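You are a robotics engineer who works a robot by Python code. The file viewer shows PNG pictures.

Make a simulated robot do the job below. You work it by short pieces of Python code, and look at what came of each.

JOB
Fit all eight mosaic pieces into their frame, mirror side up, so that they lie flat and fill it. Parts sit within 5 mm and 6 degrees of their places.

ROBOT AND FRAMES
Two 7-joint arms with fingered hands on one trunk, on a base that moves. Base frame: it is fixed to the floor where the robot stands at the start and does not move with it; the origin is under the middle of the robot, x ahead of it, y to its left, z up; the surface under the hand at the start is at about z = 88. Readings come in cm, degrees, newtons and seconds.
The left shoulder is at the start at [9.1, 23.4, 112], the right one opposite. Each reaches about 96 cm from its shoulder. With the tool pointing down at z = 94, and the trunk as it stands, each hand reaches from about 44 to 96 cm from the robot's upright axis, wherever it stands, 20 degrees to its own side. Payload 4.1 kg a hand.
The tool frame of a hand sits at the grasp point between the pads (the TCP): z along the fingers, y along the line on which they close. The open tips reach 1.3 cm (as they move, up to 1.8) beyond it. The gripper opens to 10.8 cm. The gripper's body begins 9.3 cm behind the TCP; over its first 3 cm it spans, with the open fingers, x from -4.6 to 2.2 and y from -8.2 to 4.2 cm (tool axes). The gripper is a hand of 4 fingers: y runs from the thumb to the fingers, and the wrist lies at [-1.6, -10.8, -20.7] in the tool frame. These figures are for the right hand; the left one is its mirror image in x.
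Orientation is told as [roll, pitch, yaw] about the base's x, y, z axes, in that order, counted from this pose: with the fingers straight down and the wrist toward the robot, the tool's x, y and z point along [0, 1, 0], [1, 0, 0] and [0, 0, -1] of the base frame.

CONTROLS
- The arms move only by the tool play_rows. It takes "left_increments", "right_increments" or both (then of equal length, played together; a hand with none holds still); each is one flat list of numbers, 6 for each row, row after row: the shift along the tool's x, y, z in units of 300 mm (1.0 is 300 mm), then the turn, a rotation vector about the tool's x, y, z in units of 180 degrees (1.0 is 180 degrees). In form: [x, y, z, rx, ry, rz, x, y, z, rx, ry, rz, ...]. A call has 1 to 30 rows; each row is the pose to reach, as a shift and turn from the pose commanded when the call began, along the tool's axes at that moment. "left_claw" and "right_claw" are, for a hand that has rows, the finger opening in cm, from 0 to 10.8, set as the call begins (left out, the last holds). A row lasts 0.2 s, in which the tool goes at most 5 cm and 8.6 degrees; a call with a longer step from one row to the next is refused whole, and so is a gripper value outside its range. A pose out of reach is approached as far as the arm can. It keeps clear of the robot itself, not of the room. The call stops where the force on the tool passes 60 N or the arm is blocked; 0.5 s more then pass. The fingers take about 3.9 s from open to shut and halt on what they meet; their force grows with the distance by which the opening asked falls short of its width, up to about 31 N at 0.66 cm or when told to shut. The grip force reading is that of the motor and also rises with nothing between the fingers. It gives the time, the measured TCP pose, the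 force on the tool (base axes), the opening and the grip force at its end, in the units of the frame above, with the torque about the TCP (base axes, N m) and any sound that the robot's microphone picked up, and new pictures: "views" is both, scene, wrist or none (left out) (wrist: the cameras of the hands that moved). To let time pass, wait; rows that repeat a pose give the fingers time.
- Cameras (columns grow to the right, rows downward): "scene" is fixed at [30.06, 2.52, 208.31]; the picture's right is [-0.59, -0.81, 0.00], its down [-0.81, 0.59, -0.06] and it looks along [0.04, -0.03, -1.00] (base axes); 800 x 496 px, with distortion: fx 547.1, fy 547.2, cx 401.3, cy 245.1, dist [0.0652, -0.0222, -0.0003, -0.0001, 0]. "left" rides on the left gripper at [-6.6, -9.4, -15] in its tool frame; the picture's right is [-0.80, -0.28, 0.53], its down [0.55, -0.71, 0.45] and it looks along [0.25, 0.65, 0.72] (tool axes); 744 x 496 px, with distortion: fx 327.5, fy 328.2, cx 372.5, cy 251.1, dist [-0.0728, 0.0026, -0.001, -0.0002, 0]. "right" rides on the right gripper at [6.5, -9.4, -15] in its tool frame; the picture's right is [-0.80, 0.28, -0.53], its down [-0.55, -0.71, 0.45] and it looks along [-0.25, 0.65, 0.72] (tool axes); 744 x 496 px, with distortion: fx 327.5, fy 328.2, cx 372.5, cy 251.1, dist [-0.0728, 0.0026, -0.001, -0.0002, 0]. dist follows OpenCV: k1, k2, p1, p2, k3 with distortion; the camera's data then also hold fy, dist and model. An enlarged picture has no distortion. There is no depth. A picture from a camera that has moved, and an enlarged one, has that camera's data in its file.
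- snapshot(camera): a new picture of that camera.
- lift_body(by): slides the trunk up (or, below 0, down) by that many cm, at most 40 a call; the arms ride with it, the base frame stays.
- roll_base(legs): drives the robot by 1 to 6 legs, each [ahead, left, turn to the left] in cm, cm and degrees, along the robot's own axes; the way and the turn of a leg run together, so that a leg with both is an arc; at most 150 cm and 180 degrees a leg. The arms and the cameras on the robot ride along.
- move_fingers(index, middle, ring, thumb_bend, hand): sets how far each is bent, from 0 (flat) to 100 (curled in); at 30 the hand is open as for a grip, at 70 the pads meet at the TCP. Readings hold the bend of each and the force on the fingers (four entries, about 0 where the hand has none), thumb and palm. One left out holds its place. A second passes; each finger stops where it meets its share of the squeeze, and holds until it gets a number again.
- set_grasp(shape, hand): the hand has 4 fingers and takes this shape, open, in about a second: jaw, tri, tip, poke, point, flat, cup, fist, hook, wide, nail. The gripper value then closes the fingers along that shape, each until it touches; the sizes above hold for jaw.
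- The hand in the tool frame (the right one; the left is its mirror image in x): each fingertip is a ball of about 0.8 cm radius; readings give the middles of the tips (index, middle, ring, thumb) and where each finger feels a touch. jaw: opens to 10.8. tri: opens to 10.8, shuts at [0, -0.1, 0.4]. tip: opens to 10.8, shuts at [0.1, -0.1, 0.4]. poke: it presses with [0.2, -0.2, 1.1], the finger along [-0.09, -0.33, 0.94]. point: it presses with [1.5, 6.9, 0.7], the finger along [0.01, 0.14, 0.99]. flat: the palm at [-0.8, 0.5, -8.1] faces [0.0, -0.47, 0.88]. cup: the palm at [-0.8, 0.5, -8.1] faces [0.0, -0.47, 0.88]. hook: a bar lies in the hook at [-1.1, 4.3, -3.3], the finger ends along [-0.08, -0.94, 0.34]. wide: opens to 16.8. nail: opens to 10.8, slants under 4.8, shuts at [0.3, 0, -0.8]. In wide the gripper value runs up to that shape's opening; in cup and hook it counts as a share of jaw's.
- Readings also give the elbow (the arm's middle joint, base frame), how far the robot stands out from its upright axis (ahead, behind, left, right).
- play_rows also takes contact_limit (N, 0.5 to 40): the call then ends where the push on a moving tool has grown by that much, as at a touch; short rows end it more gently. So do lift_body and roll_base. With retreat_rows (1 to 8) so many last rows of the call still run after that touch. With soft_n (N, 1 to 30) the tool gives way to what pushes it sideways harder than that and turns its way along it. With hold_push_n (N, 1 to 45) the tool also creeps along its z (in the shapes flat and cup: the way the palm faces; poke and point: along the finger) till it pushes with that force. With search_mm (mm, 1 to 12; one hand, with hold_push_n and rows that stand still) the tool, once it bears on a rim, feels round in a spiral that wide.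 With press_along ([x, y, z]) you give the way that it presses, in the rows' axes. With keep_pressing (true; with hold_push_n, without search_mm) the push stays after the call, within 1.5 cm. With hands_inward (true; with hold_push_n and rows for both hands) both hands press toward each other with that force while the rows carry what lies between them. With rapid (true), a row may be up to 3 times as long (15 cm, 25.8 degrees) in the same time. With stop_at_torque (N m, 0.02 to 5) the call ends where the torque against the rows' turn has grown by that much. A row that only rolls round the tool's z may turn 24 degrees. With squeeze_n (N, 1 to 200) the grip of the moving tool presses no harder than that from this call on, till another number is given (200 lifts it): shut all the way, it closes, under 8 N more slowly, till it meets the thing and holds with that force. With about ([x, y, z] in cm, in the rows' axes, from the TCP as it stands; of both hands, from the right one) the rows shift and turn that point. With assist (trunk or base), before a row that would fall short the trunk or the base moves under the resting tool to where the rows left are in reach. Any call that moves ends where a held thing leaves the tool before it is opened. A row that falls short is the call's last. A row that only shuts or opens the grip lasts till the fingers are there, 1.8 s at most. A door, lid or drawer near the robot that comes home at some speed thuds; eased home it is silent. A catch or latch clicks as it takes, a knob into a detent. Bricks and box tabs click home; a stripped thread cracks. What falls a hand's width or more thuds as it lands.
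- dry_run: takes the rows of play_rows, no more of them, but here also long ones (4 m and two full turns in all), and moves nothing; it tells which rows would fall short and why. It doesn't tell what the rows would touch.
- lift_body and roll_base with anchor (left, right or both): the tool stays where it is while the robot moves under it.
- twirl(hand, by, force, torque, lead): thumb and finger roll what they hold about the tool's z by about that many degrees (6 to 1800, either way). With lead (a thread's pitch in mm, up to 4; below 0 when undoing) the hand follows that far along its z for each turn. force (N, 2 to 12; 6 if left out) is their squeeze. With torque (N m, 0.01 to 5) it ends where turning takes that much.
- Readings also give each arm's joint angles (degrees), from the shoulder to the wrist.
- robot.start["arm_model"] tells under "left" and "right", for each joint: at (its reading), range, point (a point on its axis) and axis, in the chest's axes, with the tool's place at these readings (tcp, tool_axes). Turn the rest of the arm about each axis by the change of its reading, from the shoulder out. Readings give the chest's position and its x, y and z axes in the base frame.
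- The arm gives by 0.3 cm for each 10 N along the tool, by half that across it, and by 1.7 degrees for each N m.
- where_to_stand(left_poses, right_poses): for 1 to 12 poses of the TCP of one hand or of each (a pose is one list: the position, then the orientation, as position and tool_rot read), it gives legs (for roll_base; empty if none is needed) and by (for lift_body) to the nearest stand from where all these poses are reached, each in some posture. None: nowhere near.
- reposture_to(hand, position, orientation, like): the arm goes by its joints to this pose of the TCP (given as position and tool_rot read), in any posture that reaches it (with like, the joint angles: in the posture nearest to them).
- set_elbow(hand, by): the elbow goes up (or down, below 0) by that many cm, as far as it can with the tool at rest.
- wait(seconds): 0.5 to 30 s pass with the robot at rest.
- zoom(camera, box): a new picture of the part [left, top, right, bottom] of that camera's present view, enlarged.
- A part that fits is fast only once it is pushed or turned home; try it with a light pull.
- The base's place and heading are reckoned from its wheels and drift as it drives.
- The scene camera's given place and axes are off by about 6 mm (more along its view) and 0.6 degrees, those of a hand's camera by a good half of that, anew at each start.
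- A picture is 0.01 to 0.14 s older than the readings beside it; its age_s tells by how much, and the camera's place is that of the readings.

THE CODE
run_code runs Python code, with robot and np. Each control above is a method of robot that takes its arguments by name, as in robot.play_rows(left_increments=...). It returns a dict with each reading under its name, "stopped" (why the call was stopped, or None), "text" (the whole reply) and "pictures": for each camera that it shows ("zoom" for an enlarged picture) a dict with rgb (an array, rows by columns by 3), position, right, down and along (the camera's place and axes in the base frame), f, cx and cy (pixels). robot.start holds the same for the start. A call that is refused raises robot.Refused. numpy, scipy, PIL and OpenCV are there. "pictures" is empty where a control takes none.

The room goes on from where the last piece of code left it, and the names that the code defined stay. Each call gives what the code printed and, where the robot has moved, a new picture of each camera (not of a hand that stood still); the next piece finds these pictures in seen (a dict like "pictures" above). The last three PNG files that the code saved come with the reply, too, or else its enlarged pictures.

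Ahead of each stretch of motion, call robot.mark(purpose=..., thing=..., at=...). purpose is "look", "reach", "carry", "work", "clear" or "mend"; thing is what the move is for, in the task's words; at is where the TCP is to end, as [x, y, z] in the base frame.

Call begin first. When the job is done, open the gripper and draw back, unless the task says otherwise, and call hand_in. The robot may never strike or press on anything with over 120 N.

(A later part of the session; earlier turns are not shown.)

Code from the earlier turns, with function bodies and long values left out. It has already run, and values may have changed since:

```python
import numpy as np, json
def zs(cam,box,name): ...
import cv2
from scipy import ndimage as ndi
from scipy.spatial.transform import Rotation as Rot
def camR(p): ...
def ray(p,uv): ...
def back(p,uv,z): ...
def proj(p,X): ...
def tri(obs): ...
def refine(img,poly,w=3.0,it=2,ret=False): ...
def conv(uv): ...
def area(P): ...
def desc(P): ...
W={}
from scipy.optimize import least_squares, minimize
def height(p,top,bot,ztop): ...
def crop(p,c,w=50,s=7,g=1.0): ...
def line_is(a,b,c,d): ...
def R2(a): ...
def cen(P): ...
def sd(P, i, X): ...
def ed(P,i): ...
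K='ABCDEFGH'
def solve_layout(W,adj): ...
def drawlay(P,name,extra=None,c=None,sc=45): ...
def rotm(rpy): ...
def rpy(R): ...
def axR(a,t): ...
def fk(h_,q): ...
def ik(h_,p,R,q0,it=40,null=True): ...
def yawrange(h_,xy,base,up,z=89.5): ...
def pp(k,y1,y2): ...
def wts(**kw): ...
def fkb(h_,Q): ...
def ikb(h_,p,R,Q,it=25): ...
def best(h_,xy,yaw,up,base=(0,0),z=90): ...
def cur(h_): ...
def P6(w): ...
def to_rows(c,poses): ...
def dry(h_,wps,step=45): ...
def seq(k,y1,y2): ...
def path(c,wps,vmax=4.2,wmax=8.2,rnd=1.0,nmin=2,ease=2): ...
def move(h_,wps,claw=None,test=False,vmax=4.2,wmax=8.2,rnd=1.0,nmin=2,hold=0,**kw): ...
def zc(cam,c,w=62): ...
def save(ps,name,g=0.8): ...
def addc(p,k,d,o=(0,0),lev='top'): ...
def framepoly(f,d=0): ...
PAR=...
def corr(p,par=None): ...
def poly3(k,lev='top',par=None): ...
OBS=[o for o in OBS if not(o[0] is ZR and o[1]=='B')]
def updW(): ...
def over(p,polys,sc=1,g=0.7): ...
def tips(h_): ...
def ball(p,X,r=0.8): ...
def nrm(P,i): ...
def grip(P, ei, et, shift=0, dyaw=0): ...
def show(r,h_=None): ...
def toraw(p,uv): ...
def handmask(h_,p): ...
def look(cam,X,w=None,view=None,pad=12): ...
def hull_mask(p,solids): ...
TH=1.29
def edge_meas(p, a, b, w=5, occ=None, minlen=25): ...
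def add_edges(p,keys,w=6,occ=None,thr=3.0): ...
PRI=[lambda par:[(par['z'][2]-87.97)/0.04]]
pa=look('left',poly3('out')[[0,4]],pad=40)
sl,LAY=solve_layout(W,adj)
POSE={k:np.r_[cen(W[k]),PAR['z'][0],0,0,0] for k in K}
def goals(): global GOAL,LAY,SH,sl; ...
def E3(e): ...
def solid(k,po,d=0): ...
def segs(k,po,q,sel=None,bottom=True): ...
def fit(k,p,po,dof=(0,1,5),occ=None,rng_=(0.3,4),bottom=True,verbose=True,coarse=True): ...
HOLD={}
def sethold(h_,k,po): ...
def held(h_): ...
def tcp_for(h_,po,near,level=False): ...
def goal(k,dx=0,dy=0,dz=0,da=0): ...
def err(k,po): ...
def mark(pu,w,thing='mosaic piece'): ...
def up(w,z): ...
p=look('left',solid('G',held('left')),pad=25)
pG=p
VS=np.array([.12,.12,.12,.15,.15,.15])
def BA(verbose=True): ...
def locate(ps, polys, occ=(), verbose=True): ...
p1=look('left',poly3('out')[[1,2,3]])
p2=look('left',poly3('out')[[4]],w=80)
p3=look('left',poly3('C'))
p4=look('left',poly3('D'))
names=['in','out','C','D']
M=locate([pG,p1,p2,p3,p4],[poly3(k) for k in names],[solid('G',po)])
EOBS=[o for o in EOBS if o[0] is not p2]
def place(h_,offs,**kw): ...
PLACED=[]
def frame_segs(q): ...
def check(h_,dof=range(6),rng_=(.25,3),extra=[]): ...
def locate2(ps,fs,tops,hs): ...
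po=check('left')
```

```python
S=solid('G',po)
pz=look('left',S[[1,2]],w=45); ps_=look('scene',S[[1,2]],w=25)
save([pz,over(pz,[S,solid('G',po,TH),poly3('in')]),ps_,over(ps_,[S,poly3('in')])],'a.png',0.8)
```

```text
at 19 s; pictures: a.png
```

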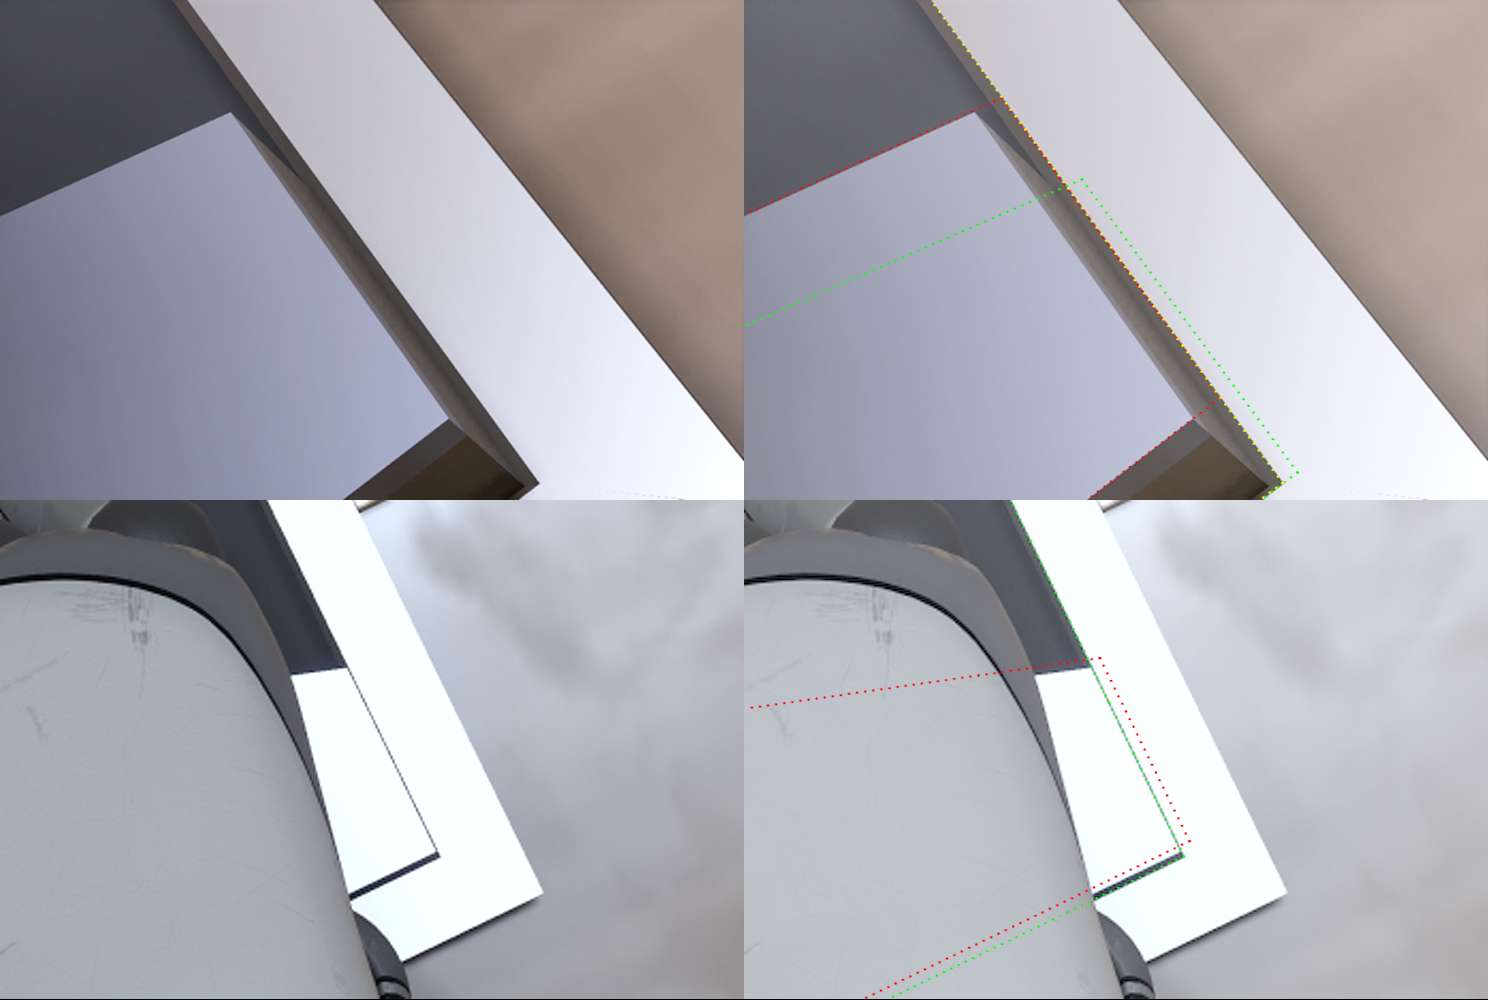

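```python
def gripw(h_,k,ei,et,near,shift=0,dyaw=0,z=88.5):
    m_,y_,w_,b_=grip(solid(k,POSE[k])[:,:2],ei,et,shift,dyaw); sg=1 if h_=='left' else -1
    y_+=2*sg; y_+=360*round((near-y_)/360); print(k,'width',round(w_,2),'yaw',round(y_,1))
    return np.r_[m_-R2(y_)@[-0.05,0.0],z,0,0,y_]
def release(h_,gap):
    c=cur(h_); mark('clear',up(c,94))
    r=robot.play_rows(**{h_+'_increments':[0.]*6,h_+'_claw':gap}); show(r,h_)
    k=HOLD[h_][0]; PLACED.append(k); po=held(h_); POSE[k]=np.r_[po[:2],GOAL[k][2],0,0,po[5]]; return r
gH=gripw('left','H',2,0,94); c=cur('left')
print(move('left',[up(c,95),up(gH,95),up(gH,91)],test=True))
release('left',4.8)
c=cur('left'); mark('reach',gH)
r=move('left',[up(c,95),up(gH,95),up(gH,91)],vmax=3.5)
def survey(ks=None):
    p=look('scene',poly3('out'),w=66)
    for k in (ks or PLACED):
        POSE[k]=fit(k,p,POSE[k],rng_=(.1,1.5),bottom=False); print('   ',k,'ERR',err(k,POSE[k]))
    return p
p=survey(); save([p,over(p,[solid(k,POSE[k]) for k in PLACED])],'a.png',1)
```

```text
H width 3.99 yaw 96.6
(19, 'every row is in reach')
t 20.8 stopped None
  left {'position': [31.49, -2.99, 89.25], 'tool_rot': [-0.2, 0.1, -17.0], 'force': [0.0, -0.3, 2.4], 'mean force': [0.35, 0.02, 0.96], 'torque': [0.02, 0.05, -0.02], 'finger_gap': 4.83, 'grasp_force': 0.0, 'finger forces': [0.0, 0.0, 0.1, 0.1, 2.0, 0.0], 'fingertips': [[0.04, 3.16, -0.78], [0.26, -3.44, -0.87]], 'touch': [None, None, None, [0.37, -3.21, 0.11]], 'joint angles': [7.1, 18.8, -79.8, 121.7, -23.6, -88.3, 64.1], 'elbow': [12.44, 33.42, 101.48]}
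t 25.1 stopped None
  left {'position': [46.49, 42.99, 91.19], 'tool_rot': [-0.3, -0.1, 96.4], 'force': [-0.4, -0.4, 0.6], 'torque': [0.03, -0.02, -0.02], 'finger_gap': 4.84, 'grasp_force': 0.1, 'finger forces': [0.0, 0.1, 0.1, 0.1, 0.0, 0.1], 'fingertips': [[0.04, 3.16, -0.78], [0.27, -3.19, -0.92]], 'joint angles': [5.8, 7.7, -0.6, 102.5, -31.0, -110.2, 87.3], 'elbow': [14.34, 28.52, 100.4]}
fit G [31.35 -2.7  89.75  0.    0.    3.39] d [-0.02  0.11  0.    0.    0.   -0.13] +- [0.01 0.01 0.17] ['t0:0.2', 't1:0.2', 't2:0.3', 't3:0.3']
    G ERR [-0.08 -0.    0.   -0.01]
at 25 s; pictures: scene, left, a.png
```

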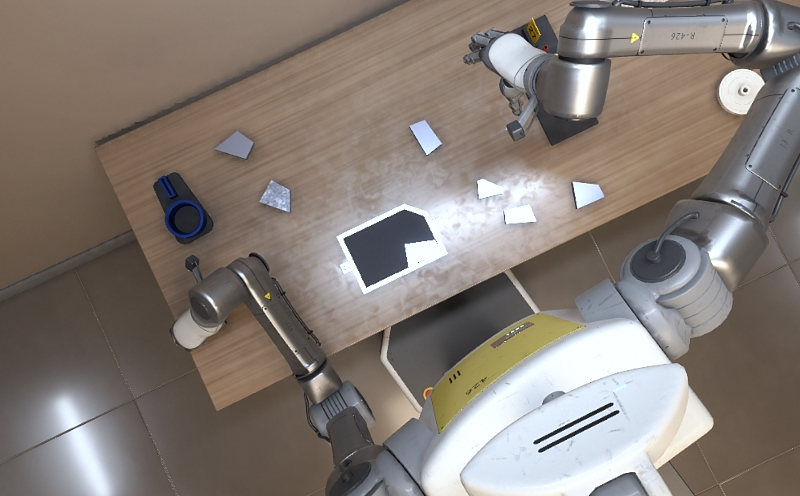

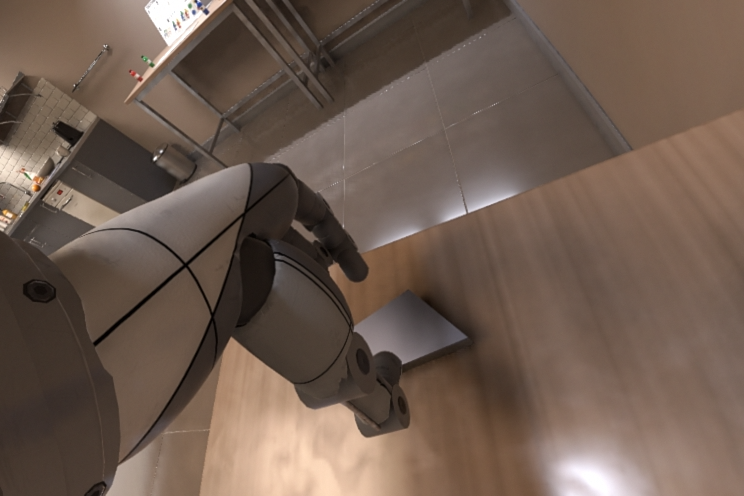

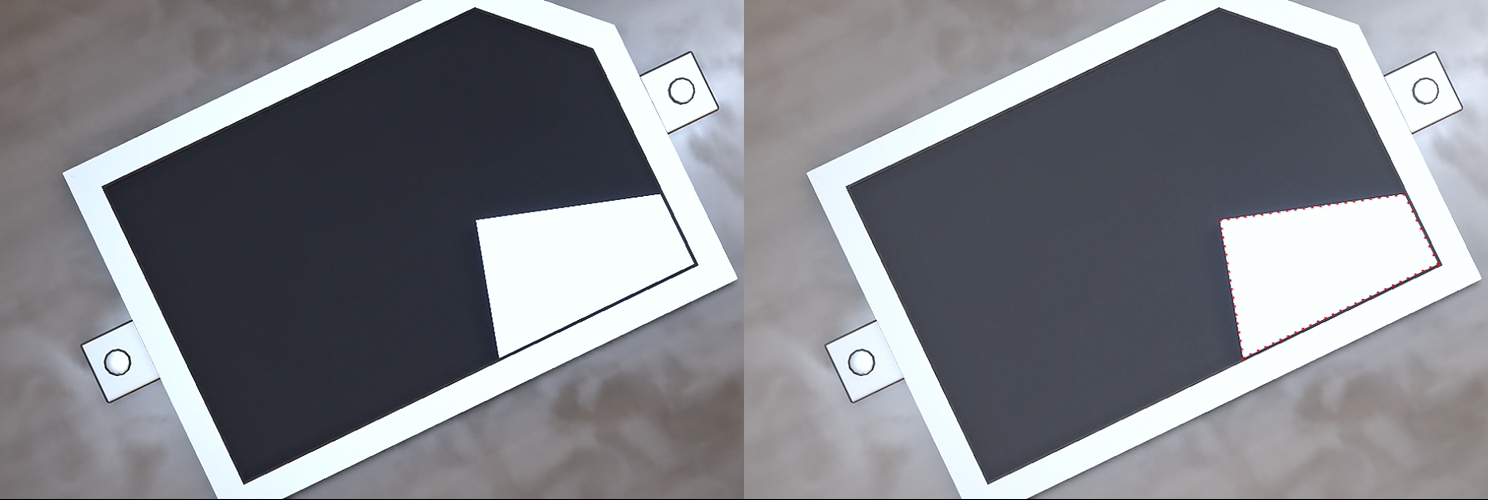

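```python
p=look('left',solid('H',POSE['H']),pad=25)
po=fit('H',p,POSE['H'],rng_=(.4,2))
save([over(p,[solid('H',po),solid('H',po,TH),solid('H',POSE['H'])])],'a.png',1)
def add_fit(k,p,po):
    uv=proj(corr(p),solid(k,po))
    for i in range(len(uv)):
        e=edge_meas(p,*ed(uv,i),3,None,40)
        if e and e[1]>2.5: EOBS.append((p,k,i,e[0])); print(k,i,sd(uv,i,e[0]),e[1:])
add_fit('H',p,po); pH=p
c=cur('left'); tg=np.r_[GOAL['H'][:2],90.5,0,0,c[5]+GOAL['H'][5]-360]
print(tg,move('left',[up(c,93),up(tg,93),tg],test=True))
```

```text
fit H [46.7  42.44 89.25  0.    0.    0.01] d [ 0.22 -0.31  0.    0.    0.    0.01] +- [0.01 0.01 0.11] ['t0:0.4', 't2:0.2', 't3:0.0', 'b0:0.6', 'v0:0.0']
H 0 [-0.25 -0.25] (np.float64(27.29123409024639), 248)
H 2 [-0.25  0.25] (np.float64(11.123888927986764), 200)
H 3 [0. 0.] (np.float64(33.38037787483843), 258)
[ 40.17   8.09  90.5    0.     0.   -93.51] (27, "left hand would fall short: row 25 (row 25: the arm would meet the robot's body; short by 0.9 cm and 206.0 degrees; another posture of the arm reaches the last pose; with assist the robot looks for a place from which the rows are in reach)")
at 25 s; pictures: scene, a.png
```

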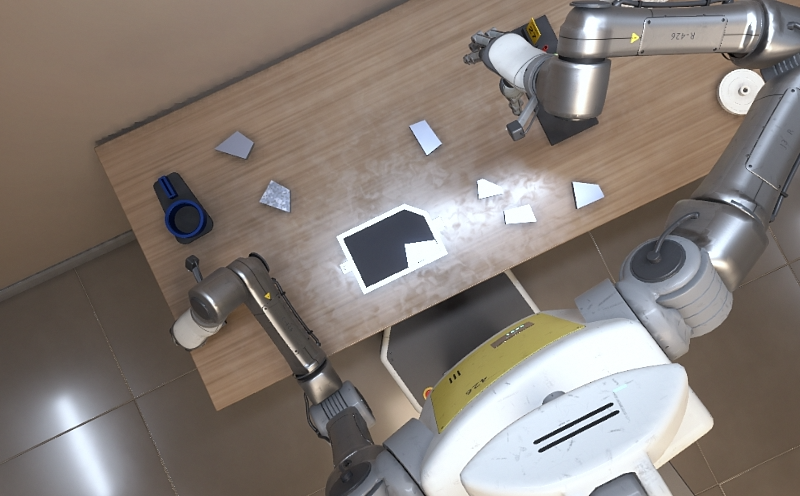

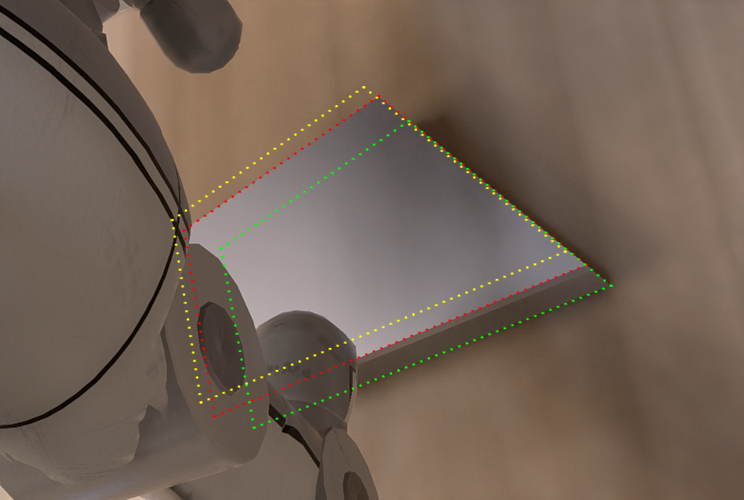

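```python
def to_rows(c,poses):
    Rc=rotm(c[3:]); out=[]; prev=np.zeros(3)
    for w in poses:
        w=P6(w); v=Rot.from_matrix(Rc.T@rotm(w[3:])).as_rotvec(degrees=True); n=np.linalg.norm(v)
        if n>90 and np.linalg.norm(v*(1-360/n)-prev)<np.linalg.norm(v-prev): v=v*(1-360/n)
        prev=v; out+=list(Rc.T@(w[:3]-c[:3])/30)+list(v/180)
    return [float(x) for x in out]
def recal(verbose=True):
    e={k:err(k,POSE[k]) for k in PLACED}
    BA(verbose); goals()
    for k in K: POSE[k]=goal(k,e[k][0],e[k][1],0,e[k][3]) if k in PLACED else np.r_[cen(W[k]),PAR['z'][0],0,0,0]
PRI.append(lambda par:[(par['z'][1]-89.14)/0.06])
recal()
POSE['H']=fit('H',pH,POSE['H'],rng_=(.2,2))
def view_off(p,X):
    # where a world point is in the arm's own readings, by this view
    q1=corr(p); q0=corr({**p,'view':'none'}); return q0['position']+camR(q0)@np.linalg.solve(camR(q1),X-q1['position'])-X
gH=gripw('left','H',2,0,94,z=88.52); d=view_off(pH,gH[:3]); print(d); gH[:2]+=d[:2]
c=cur('left'); print(gH,move('left',[up(c,93),up(tg,93),tg],test=True))
r=move('left',[up(gH,90),gH],vmax=0.8,contact_limit=4)
```

```text
scene [-0.16 -0.   -0.86 -0.5  -0.34 -0.28] +- [0.31 0.29 0.32 0.13 0.14 0.15]
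left [-0.32 -0.05  0.03 -0.11  0.56 -0.17] +- [0.08 0.1  0.1  0.12 0.12 0.13]
right [-0.01  0.04 -0.05 -0.03 -0.5   0.03] +- [0.19 0.16 0.18 0.17 0.22 0.18]
z [89.29 89.02 88.   88.5 ] +- [0.05 0.05 0.04 0.05]
frame [ 36.27   1.6  -10.2   11.98  18.28   3.23   1.06] +- [0.11 0.11 0.16 0.03 0.05 0.01 0.  ]
v_l0 [ 0.07  0.05 -0.01 -0.04  0.08  0.02] +- [0.11 0.1  0.08 0.12 0.13 0.12]
v_r0 [-0.    0.01 -0.   -0.01 -0.07  0.01] +- [0.11 0.11 0.12 0.14 0.16 0.14]
v_l1 [-0.07  0.03  0.04  0.03 -0.03 -0.08] +- [0.08 0.07 0.07 0.08 0.09 0.08]
v_l13.2 [-0.07 -0.03  0.01  0.04  0.01  0.01] +- [0.08 0.07 0.07 0.09 0.09 0.09]
v_l17.3 [ 0.03 -0.06 -0.05 -0.05  0.03  0.03] +- [0.08 0.08 0.08 0.09 0.09 0.08]
v_l25.1 [-0.01  0.    0.01 -0.   -0.01 -0.01] +- [0.11 0.11 0.1  0.14 0.14 0.13]
rms 0.57 worst [('l1', 'out', 0, -4.1), ('r0', 'B', 2, -2.3), ('l1', 'out', 4, -2.3), ('l1', 'H', 1, 2.2), ('r0', 'B', 2, -2.1), ('l1', 'out', 0, -2.1)]
fit H [46.62 42.56 89.29  0.    0.    0.01] d [-0.    0.    0.    0.    0.    0.01] +- [0.01 0.01 0.11] ['t0:0.3', 't2:0.1', 't3:0.0', 'b0:0.7', 'v0:0.0']
H width 3.99 yaw 96.5
[ 0.02 -0.01  0.  ]
[46.55 42.75 88.52  0.    0.   96.53] (27, 'every row is in reach')
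t 26.9 stopped None
  left {'position': [46.58, 42.72, 88.35], 'tool_rot': [0.1, -0.1, 96.3], 'force': [0.4, 0.1, -0.4], 'torque': [-0.01, 0.01, 0.0], 'finger_gap': 4.84, 'grasp_force': 0.1, 'finger forces': [0.1, 0.0, 0.0, 0.0, 0.0, 0.0], 'fingertips': [[0.04, 3.16, -0.78], [0.27, -3.19, -0.92]], 'joint angles': [5.1, 6.8, -0.9, 98.7, -31.1, -106.5, 89.6], 'elbow': [13.4, 28.5, 100.73]}
at 27 s; pictures: scene, left
```

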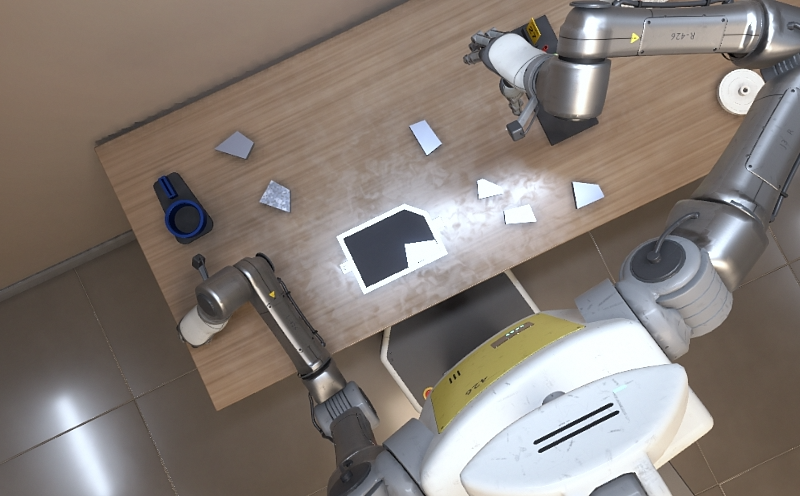

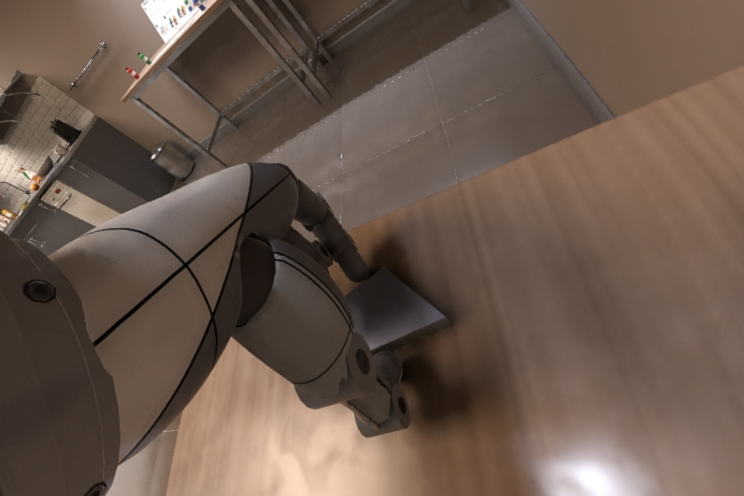

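```python
INCAM={}
def setcam(h_,p,po):
    q=corr(p); Ri=np.linalg.inv(camR(q)); INCAM[h_]=(Ri@(po[:3]-q['position']),Ri@E3(po[3:]))
def fromcam(h_,p):
    q=corr(p); t,Rr=INCAM[h_]; return np.r_[q['position']+camR(q)@t,Rot.from_matrix(camR(q)@Rr).as_euler('xyz',degrees=True)]
def close(h_,k,g,sq=10,hold=2):
    r=move(h_,[g],claw=0,squeeze_n=sq,hold=hold)
    p=look(h_,solid(k,POSE[k]),pad=25); po=fit(k,p,POSE[k],rng_=(.3,4)); sethold(h_,k,po); setcam(h_,p,po)
    save([over(p,[solid(k,po),solid(k,po,TH)])],'g.png',1)
    f=r[h_+'_finger forces']; assert f[0]>1.5 and f[4]>1.5,'no grip'
def check(h_,free=True,rng_=(.15,3),extra=[],dof=range(6)):
    k=HOLD[h_][0]; pe=held(h_); p=look(h_,solid(k,pe),pad=30); pw=look(h_,poly3('out'),w=220)
    fs=frame_segs(corr(p)); tops=[solid(j,POSE[j]) for j in PLACED]
    locate2([p,pw],fs,tops+extra,solid(k,pe))
    pe=fromcam(h_,p); print('as held before',err(k,pe))
    po=fit(k,p,pe,dof=dof,rng_=rng_ if free else (.08,1),bottom=free,coarse=free); print('ERR',err(k,po),'tilt',po[3:5])
    save([over(x,[solid(k,po),solid(k,po,TH),poly3('in'),poly3('out')]+tops) for x in (p,pw)],'a.png',1)
    sethold(h_,k,po); setcam(h_,p,po); return po
close('left','H',up(gH,88.5))
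tg=tcp_for('left',goal('H',-.4,-.4,1.3),-94); c=cur('left'); print(tg)
mark('carry',tcp_for('left',goal('H'),-94))
r=move('left',[up(c,93),up(tg,93),tg],vmax=3.2)
po=check('left')
```

```text
t 28.2 stopped None
  left {'position': [46.43, 42.98, 88.61], 'tool_rot': [0.2, -0.1, 96.9], 'force': [-0.8, 0.0, 0.6], 'mean force': [0.19, -0.02, 0.19], 'torque': [-0.02, 0.0, 0.01], 'finger_gap': 3.49, 'grasp_force': 9.8, 'finger forces': [7.6, 0.1, 0.1, 0.0, 7.6, 0.0], 'fingertips': [[-0.16, 2.39, -0.74], [0.1, -2.67, -0.87]], 'touch': [[-0.26, 1.86, -0.85], None, None, [0.02, -2.09, -0.93]], 'joint angles': [5.3, 6.8, -0.6, 98.7, -31.2, -106.9, 89.7], 'elbow': [13.9, 28.31, 100.53]}
fit H [46.74 42.73 89.29  0.    0.   -0.63] d [ 0.13  0.17  0.    0.    0.   -0.63] +- [0.01 0.01 0.12] ['t0:0.0', 't2:0.0', 't3:0.0', 'b0:0.1', 'v0:0.1']
in hand [-0.28 -0.28 -0.69] tilt [0.2 0.1]
[ 40.09   7.49  90.41   0.     0.   -92.39]
t 34.4 stopped None
  left {'position': [40.28, 7.26, 90.21], 'tool_rot': [0.2, 0.0, -92.5], 'force': [-1.1, 0.5, -0.6], 'torque': [-0.01, -0.01, -0.02], 'finger_gap': 3.44, 'grasp_force': 9.9, 'finger forces': [9.5, 0.1, 0.1, 0.0, 9.4, 0.1], 'fingertips': [[-0.15, 2.21, -0.8], [0.1, -2.67, -0.87]], 'touch': [[-0.19, 1.73, -0.79], None, None, [-0.07, -2.08, -0.92]], 'joint angles': [23.9, 43.5, -59.1, 124.9, 55.7, -59.7, -23.5], 'elbow': [23.82, 47.17, 112.36]}
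view v_l34.4 [ 0.14  0.02 -0.    0.05 -0.16  0.1 ] n 16 rms 1.17
as held before [-0.15 -0.64  1.09 -0.04]
fit H [ 40.04   7.56  90.89   0.25   0.5  170.26] d [0.01 0.06 0.01 0.15 0.4  0.22] +- [0.01 0.03 0.04 0.44 0.57 0.17] ['t0:0.0', 't2:0.1', 't3:0.0', 'b0:0.2', 'v0:0.1']
ERR [-0.15 -0.59  1.1   0.17] tilt [0.25 0.5 ]
in hand [-0.25 -0.29 -0.68] tilt [-0.26 -0.31]
at 34 s; pictures: scene, left, g.png, a.png
```

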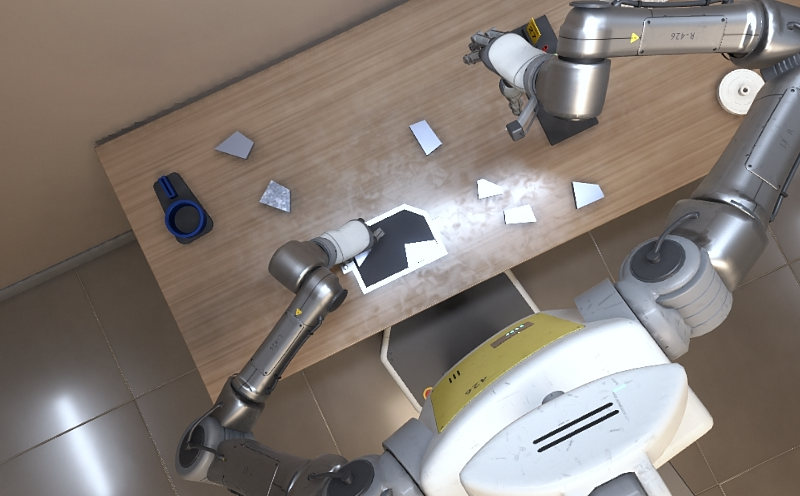

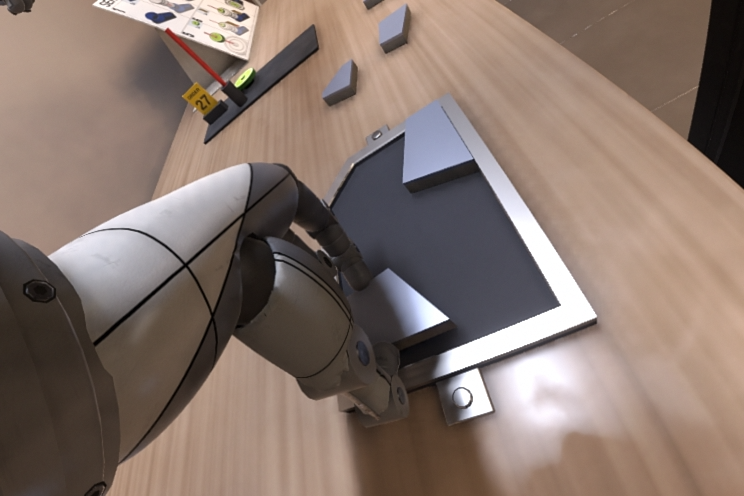

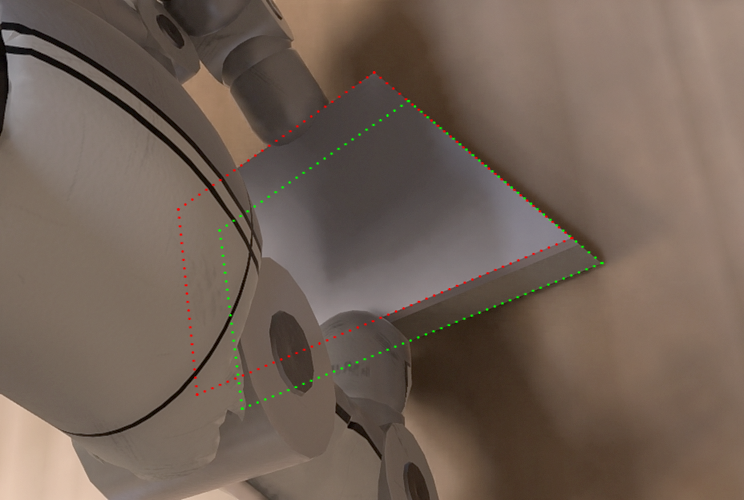

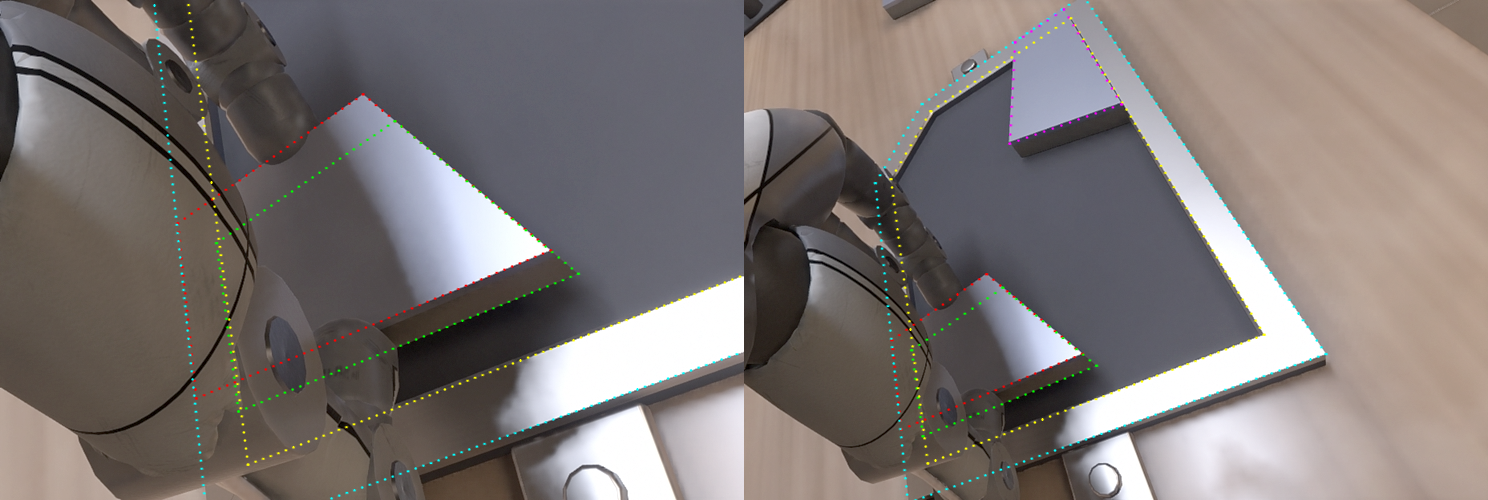

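```python
r=place('left',[(-.22,-.25,.3),(.13,.13,.1)])
po=check('left',free=False)
```

```text
t 36.1 stopped None
  left {'position': [40.44, 7.9, 89.35], 'tool_rot': [0.2, -0.1, -92.5], 'force': [-0.9, -2.7, 0.8], 'torque': [0.04, -0.02, 0.0], 'finger_gap': 3.44, 'grasp_force': 9.8, 'finger forces': [10.7, 0.1, 0.0, 0.1, 8.8, 0.0], 'fingertips': [[-0.15, 2.21, -0.8], [0.1, -2.67, -0.87]], 'touch': [[-0.24, 1.83, -0.83], None, None, [-0.05, -2.08, -0.94]], 'joint angles': [23.5, 44.0, -59.2, 123.7, 56.4, -58.4, -25.2], 'elbow': [23.7, 47.4, 112.59]}
view v_l36.1 [ 0.13  0.   -0.03  0.01 -0.29  0.04] n 16 rms 1.0
as held before [-0.09  0.07  0.22  0.19]
fit H [ 40.2    8.15  90.01   0.27   0.56 170.23] d [-0.01 -0.04  0.   -0.03  0.06 -0.05] +- [0.01 0.02 0.03 0.46 0.53 0.17] ['t0:0.0', 't2:0.1', 't3:0.0']
ERR [-0.1   0.03  0.22  0.14] tilt [0.27 0.56]
in hand [-0.25 -0.24 -0.66] tilt [-0.33 -0.24]
at 36 s; pictures: scene, left, a.png
```

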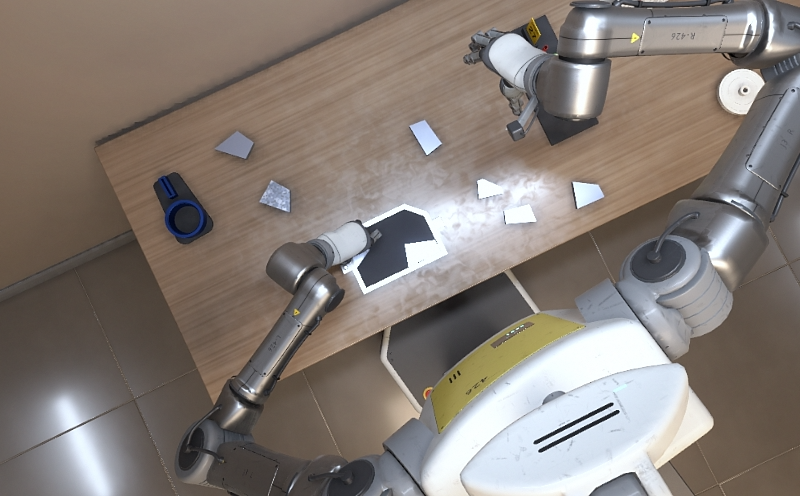

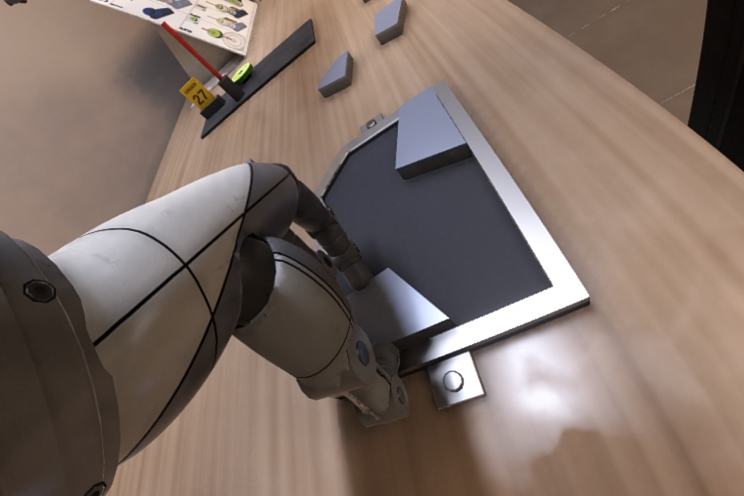

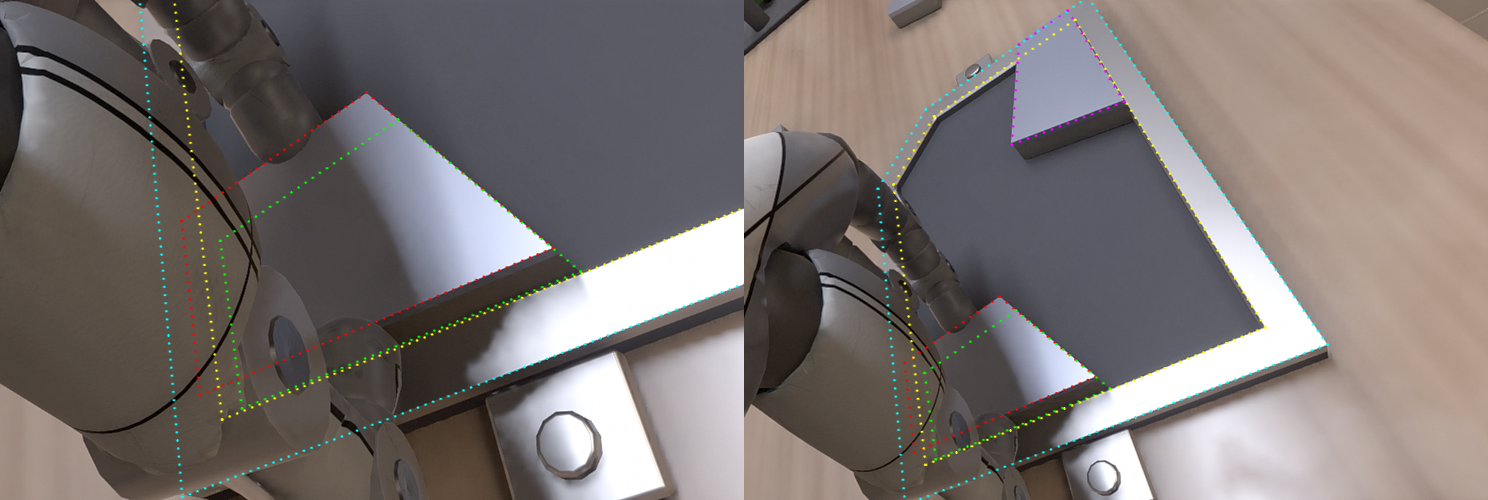

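```python
def nudge(h_,dx,dy,dz,da=0,**kw):
    c=cur(h_); kw.setdefault('vmax',0.15); return move(h_,[c+np.r_[R2(PAR['frame'][2])@[dx,dy],dz,0,0,da]],**kw)
r=nudge('left',.25,-.03,-.12,contact_limit=4)
po=check('left',free=False)
ps_=look('scene',solid('H',po),w=30); save([ps_,over(ps_,[solid('H',po),poly3('in')])],'b.png',1)
```

```text
t 37.1 stopped None
  left {'position': [40.62, 7.85, 89.27], 'tool_rot': [0.2, 0.0, -92.4], 'force': [-2.6, -2.5, 3.2], 'torque': [0.01, -0.03, 0.01], 'finger_gap': 3.44, 'grasp_force': 10.1, 'finger forces': [11.4, 0.0, 0.0, 0.1, 9.1, 0.1], 'fingertips': [[-0.15, 2.21, -0.8], [0.1, -2.67, -0.87]], 'touch': [[-0.29, 1.92, -0.73], None, None, [0.03, -2.08, -0.9]], 'joint angles': [23.7, 43.8, -59.2, 123.2, 56.6, -58.4, -25.4], 'elbow': [23.69, 47.37, 112.41]}
view v_l37.1 [ 0.18  0.04 -0.03  0.05 -0.13  0.17] n 16 rms 0.98
as held before [0.14 0.01 0.13 0.15]
fit H [ 40.41   8.05  89.92  -0.3    0.78 170.27] d [-0.01 -0.04  0.   -0.48  0.19  0.03] +- [0.01 0.02 0.03 0.47 0.54 0.17] ['t0:0.1', 't2:0.1', 't3:0.0']
ERR [ 0.13 -0.03  0.13  0.18] tilt [-0.3   0.78]
in hand [-0.21 -0.2  -0.65] tilt [-0.61  0.19]
at 37 s; pictures: scene, a.png, b.png
```

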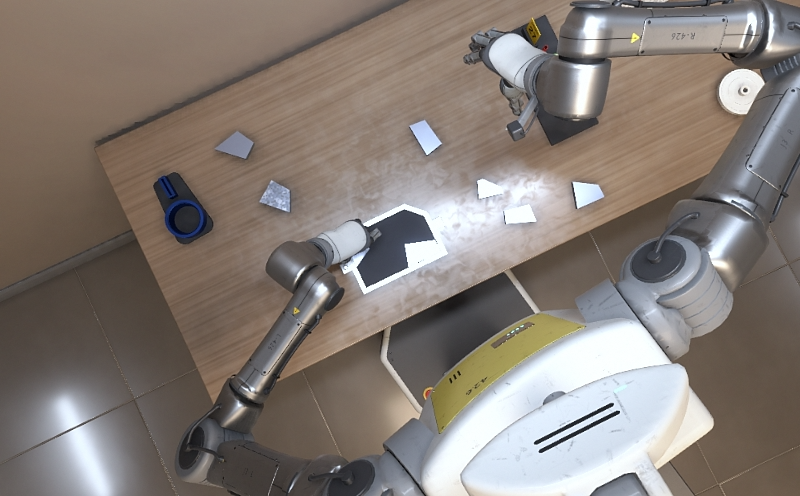

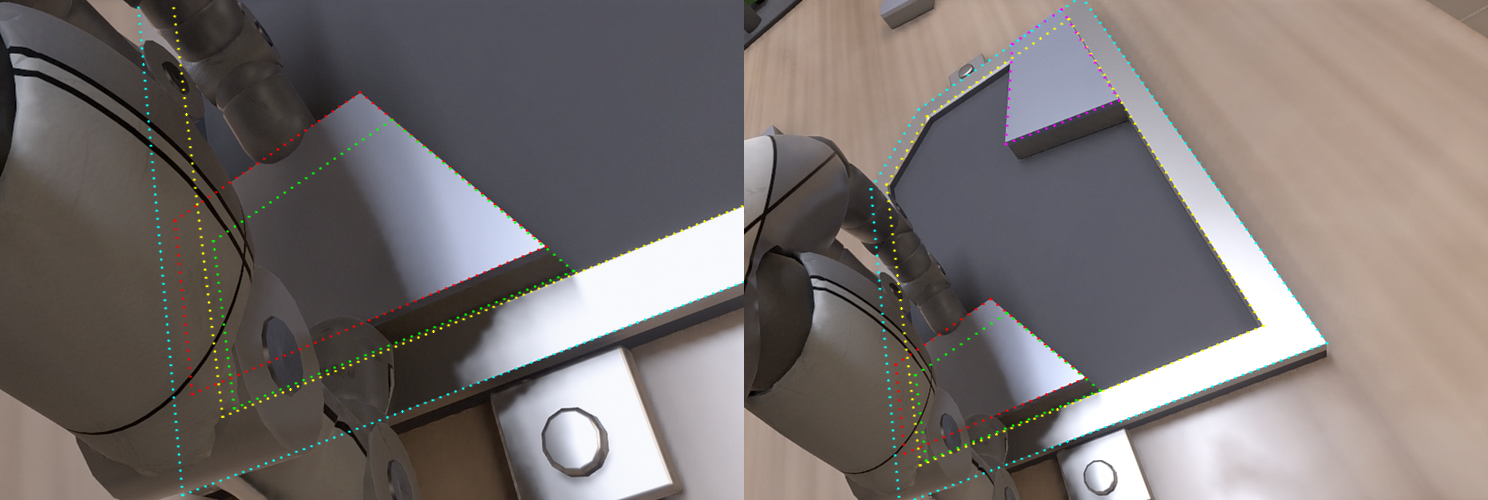

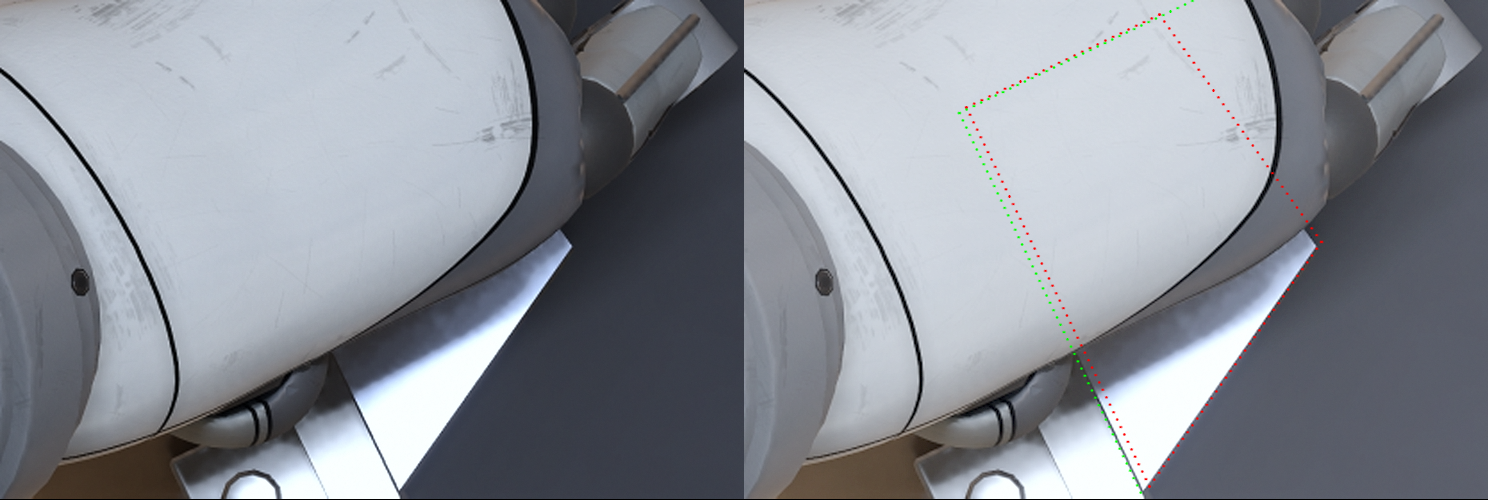

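```python
release('left',4.8)
c=cur('left')
for ei,et,near,turn in [(3,1,120,-360),(1,3,-60,0),(3,1,-240,0)]:
    gB=gripw('left','B',ei,et,near); tg=np.r_[goal('B',0,-1)[:2],90.3,0,0,gB[5]+GOAL['B'][5]+turn]
    print(move('left',[up(c,95),up(gB,95),up(gB,91)],test=True) if abs(gB[5]-c[5])<215 else '')
    print(dry('left',[up(c,95),up(gB,95),gB,up(gB,93),up(tg,93),tg],step=20)[1].split('\n')[0])
```

```text
t 39.5 stopped None
  left {'position': [40.64, 7.85, 89.31], 'tool_rot': [0.2, -0.1, -92.4], 'force': [0.4, 0.9, -0.1], 'mean force': [-0.36, -0.25, -0.08], 'torque': [0.01, 0.03, -0.03], 'finger_gap': 4.85, 'grasp_force': 0.1, 'finger forces': [0.1, 0.0, 0.0, 0.0, 0.0, 0.0], 'fingertips': [[-0.01, 3.23, -0.81], [0.2, -3.24, -0.93]], 'joint angles': [23.7, 43.8, -59.2, 123.3, 56.5, -58.4, -25.3], 'elbow': [23.69, 47.37, 112.41]}
B width 4.97 yaw 122.4
(30, 'left hand would fall short: row 26, 27, 28, 29, 30 (row 26: joint 6, 7 at its end (1 is at the shoulder); short by 0.7 cm and 10.0 degrees; another posture of the arm reaches the last pose; with assist the robot looks for a place from which the rows are in reach)')
left hand would fall short: row 11, 12, 13, 14, 15, 16 (row 11: joint 6, 7 at its end (1 is at the shoulder); short by 0.9 cm and 12.0 degrees; another posture of the arm reaches the last pose; with assist the robot looks for a place from which the rows are in reach)
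B width 4.97 yaw -57.6
(10, 'every row is in reach')
left hand would fall short: row 12, 13, 14 (row 12: the arm would meet the robot's body; short by 1.2 cm and 6.0 degrees; the last pose is in reach with the trunk moved by -5.0 cm; with assist the robot looks for a place from which the rows are in reach)
B width 4.97 yaw -237.6
(23, 'every row is in reach')
every row is in reach
at 39 s; pictures: scene, left
```

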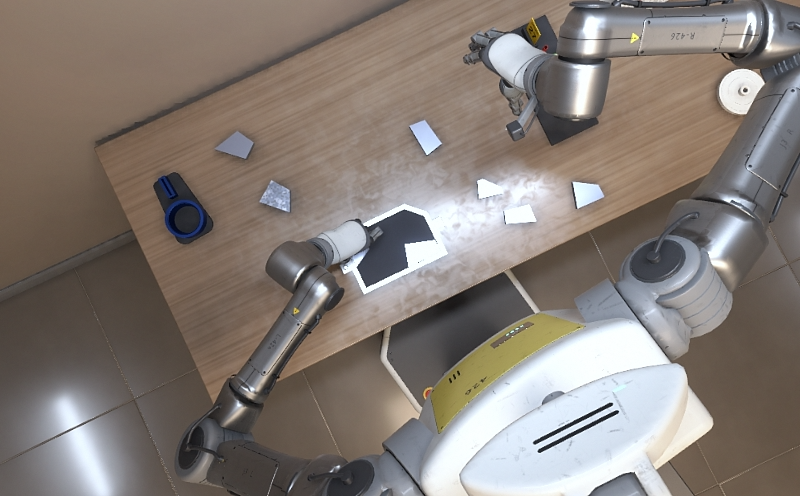

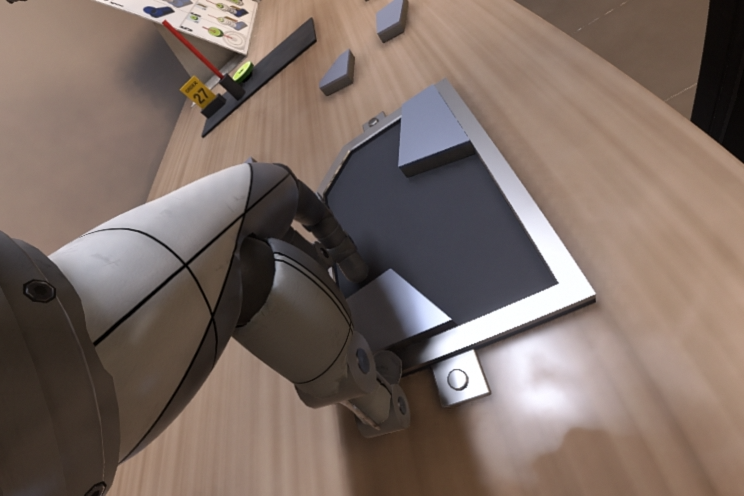

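```python
gB=gripw('left','B',3,1,-240); mark('reach',gB); c=cur('left')
r=move('left',[up(c,92)],vmax=2.5)
c=cur('left')
r=move('left',[up(c+(gB-c)*.2,95),up(c+(gB-c)*.9,95),up(gB,91.3)],claw=6.0,vmax=3.5)
def prefit(h_,k):
    p=look(h_,solid(k,POSE[k]),pad=25); po=fit(k,p,POSE[k],rng_=(.4,2)); fit(k,p,po,dof=(0,1,2,5),rng_=(1.5,2),coarse=False)
    return p,po
pB,poB=prefit('left','B')
p=survey(); save([over(pB,[solid('B',poB),solid('B',poB,TH)]),over(p,[solid(k,POSE[k]) for k in PLACED])],'a.png',1)
```

```text
B width 4.97 yaw -237.6
t 40.6 stopped None
  left {'position': [40.87, 7.87, 91.87], 'tool_rot': [0.3, 0.0, -92.4], 'force': [0.5, 0.3, 0.1], 'torque': [-0.01, 0.01, 0.01], 'finger_gap': 4.85, 'grasp_force': 0.1, 'finger forces': [0.0, 0.0, 0.0, 0.0, 0.0, 0.0], 'fingertips': [[-0.01, 3.23, -0.81], [0.2, -3.24, -0.93]], 'joint angles': [25.1, 45.1, -58.0, 126.5, 57.7, -60.3, -22.9], 'elbow': [24.66, 47.9, 113.27]}
t 45.0 stopped None
  left {'position': [59.72, 15.57, 91.4], 'tool_rot': [0.5, -0.2, 122.0], 'force': [-0.3, -0.3, -1.0], 'torque': [0.03, 0.01, 0.0], 'finger_gap': 5.95, 'grasp_force': 0.1, 'finger forces': [0.0, 0.0, 0.0, 0.1, 0.0, 0.1], 'fingertips': [[0.0, 3.82, -0.18], [0.38, -3.74, -0.32]], 'joint angles': [71.4, 25.8, -94.8, 78.8, 86.8, -99.0, -168.7], 'elbow': [45.2, 29.59, 128.94]}
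fit B [59.63 15.86 89.29  0.    0.   -0.04] d [-0.09  0.04  0.    0.    0.   -0.04] +- [0.01 0.01 0.13] ['t0:0.2', 't1:0.3', 't2:0.9', 't3:1.1', 'b0:0.4', 'b1:0.6', 'v0:0.1', 'v1:0.1']
fit B [59.59 15.88 89.21  0.    0.   -0.06] d [-0.04  0.02 -0.08  0.    0.   -0.02] +- [0.02 0.01 0.04 0.12] ['t0:0.1', 't1:0.4', 't3:0.1', 'b0:0.2', 'b1:0.2', 'v0:0.2', 'v1:0.1']
fit G [31.47 -2.67 89.79  0.    0.    3.43] d [0.   0.   0.   0.   0.   0.05] +- [0.01 0.01 0.17] ['t0:0.2', 't1:0.2', 't2:0.3', 't3:0.3']
    G ERR [-0.08  0.    0.    0.04]
fit H [ 40.43   8.18  89.79   0.     0.   170.17] d [-0.    0.12  0.    0.    0.   -0.1 ] +- [0.01 0.01 0.2 ] ['t0:0.1', 't1:0.6', 't2:0.5', 't3:0.7']
    H ERR [0.13 0.09 0.   0.08]
at 45 s; pictures: scene, left, a.png
```

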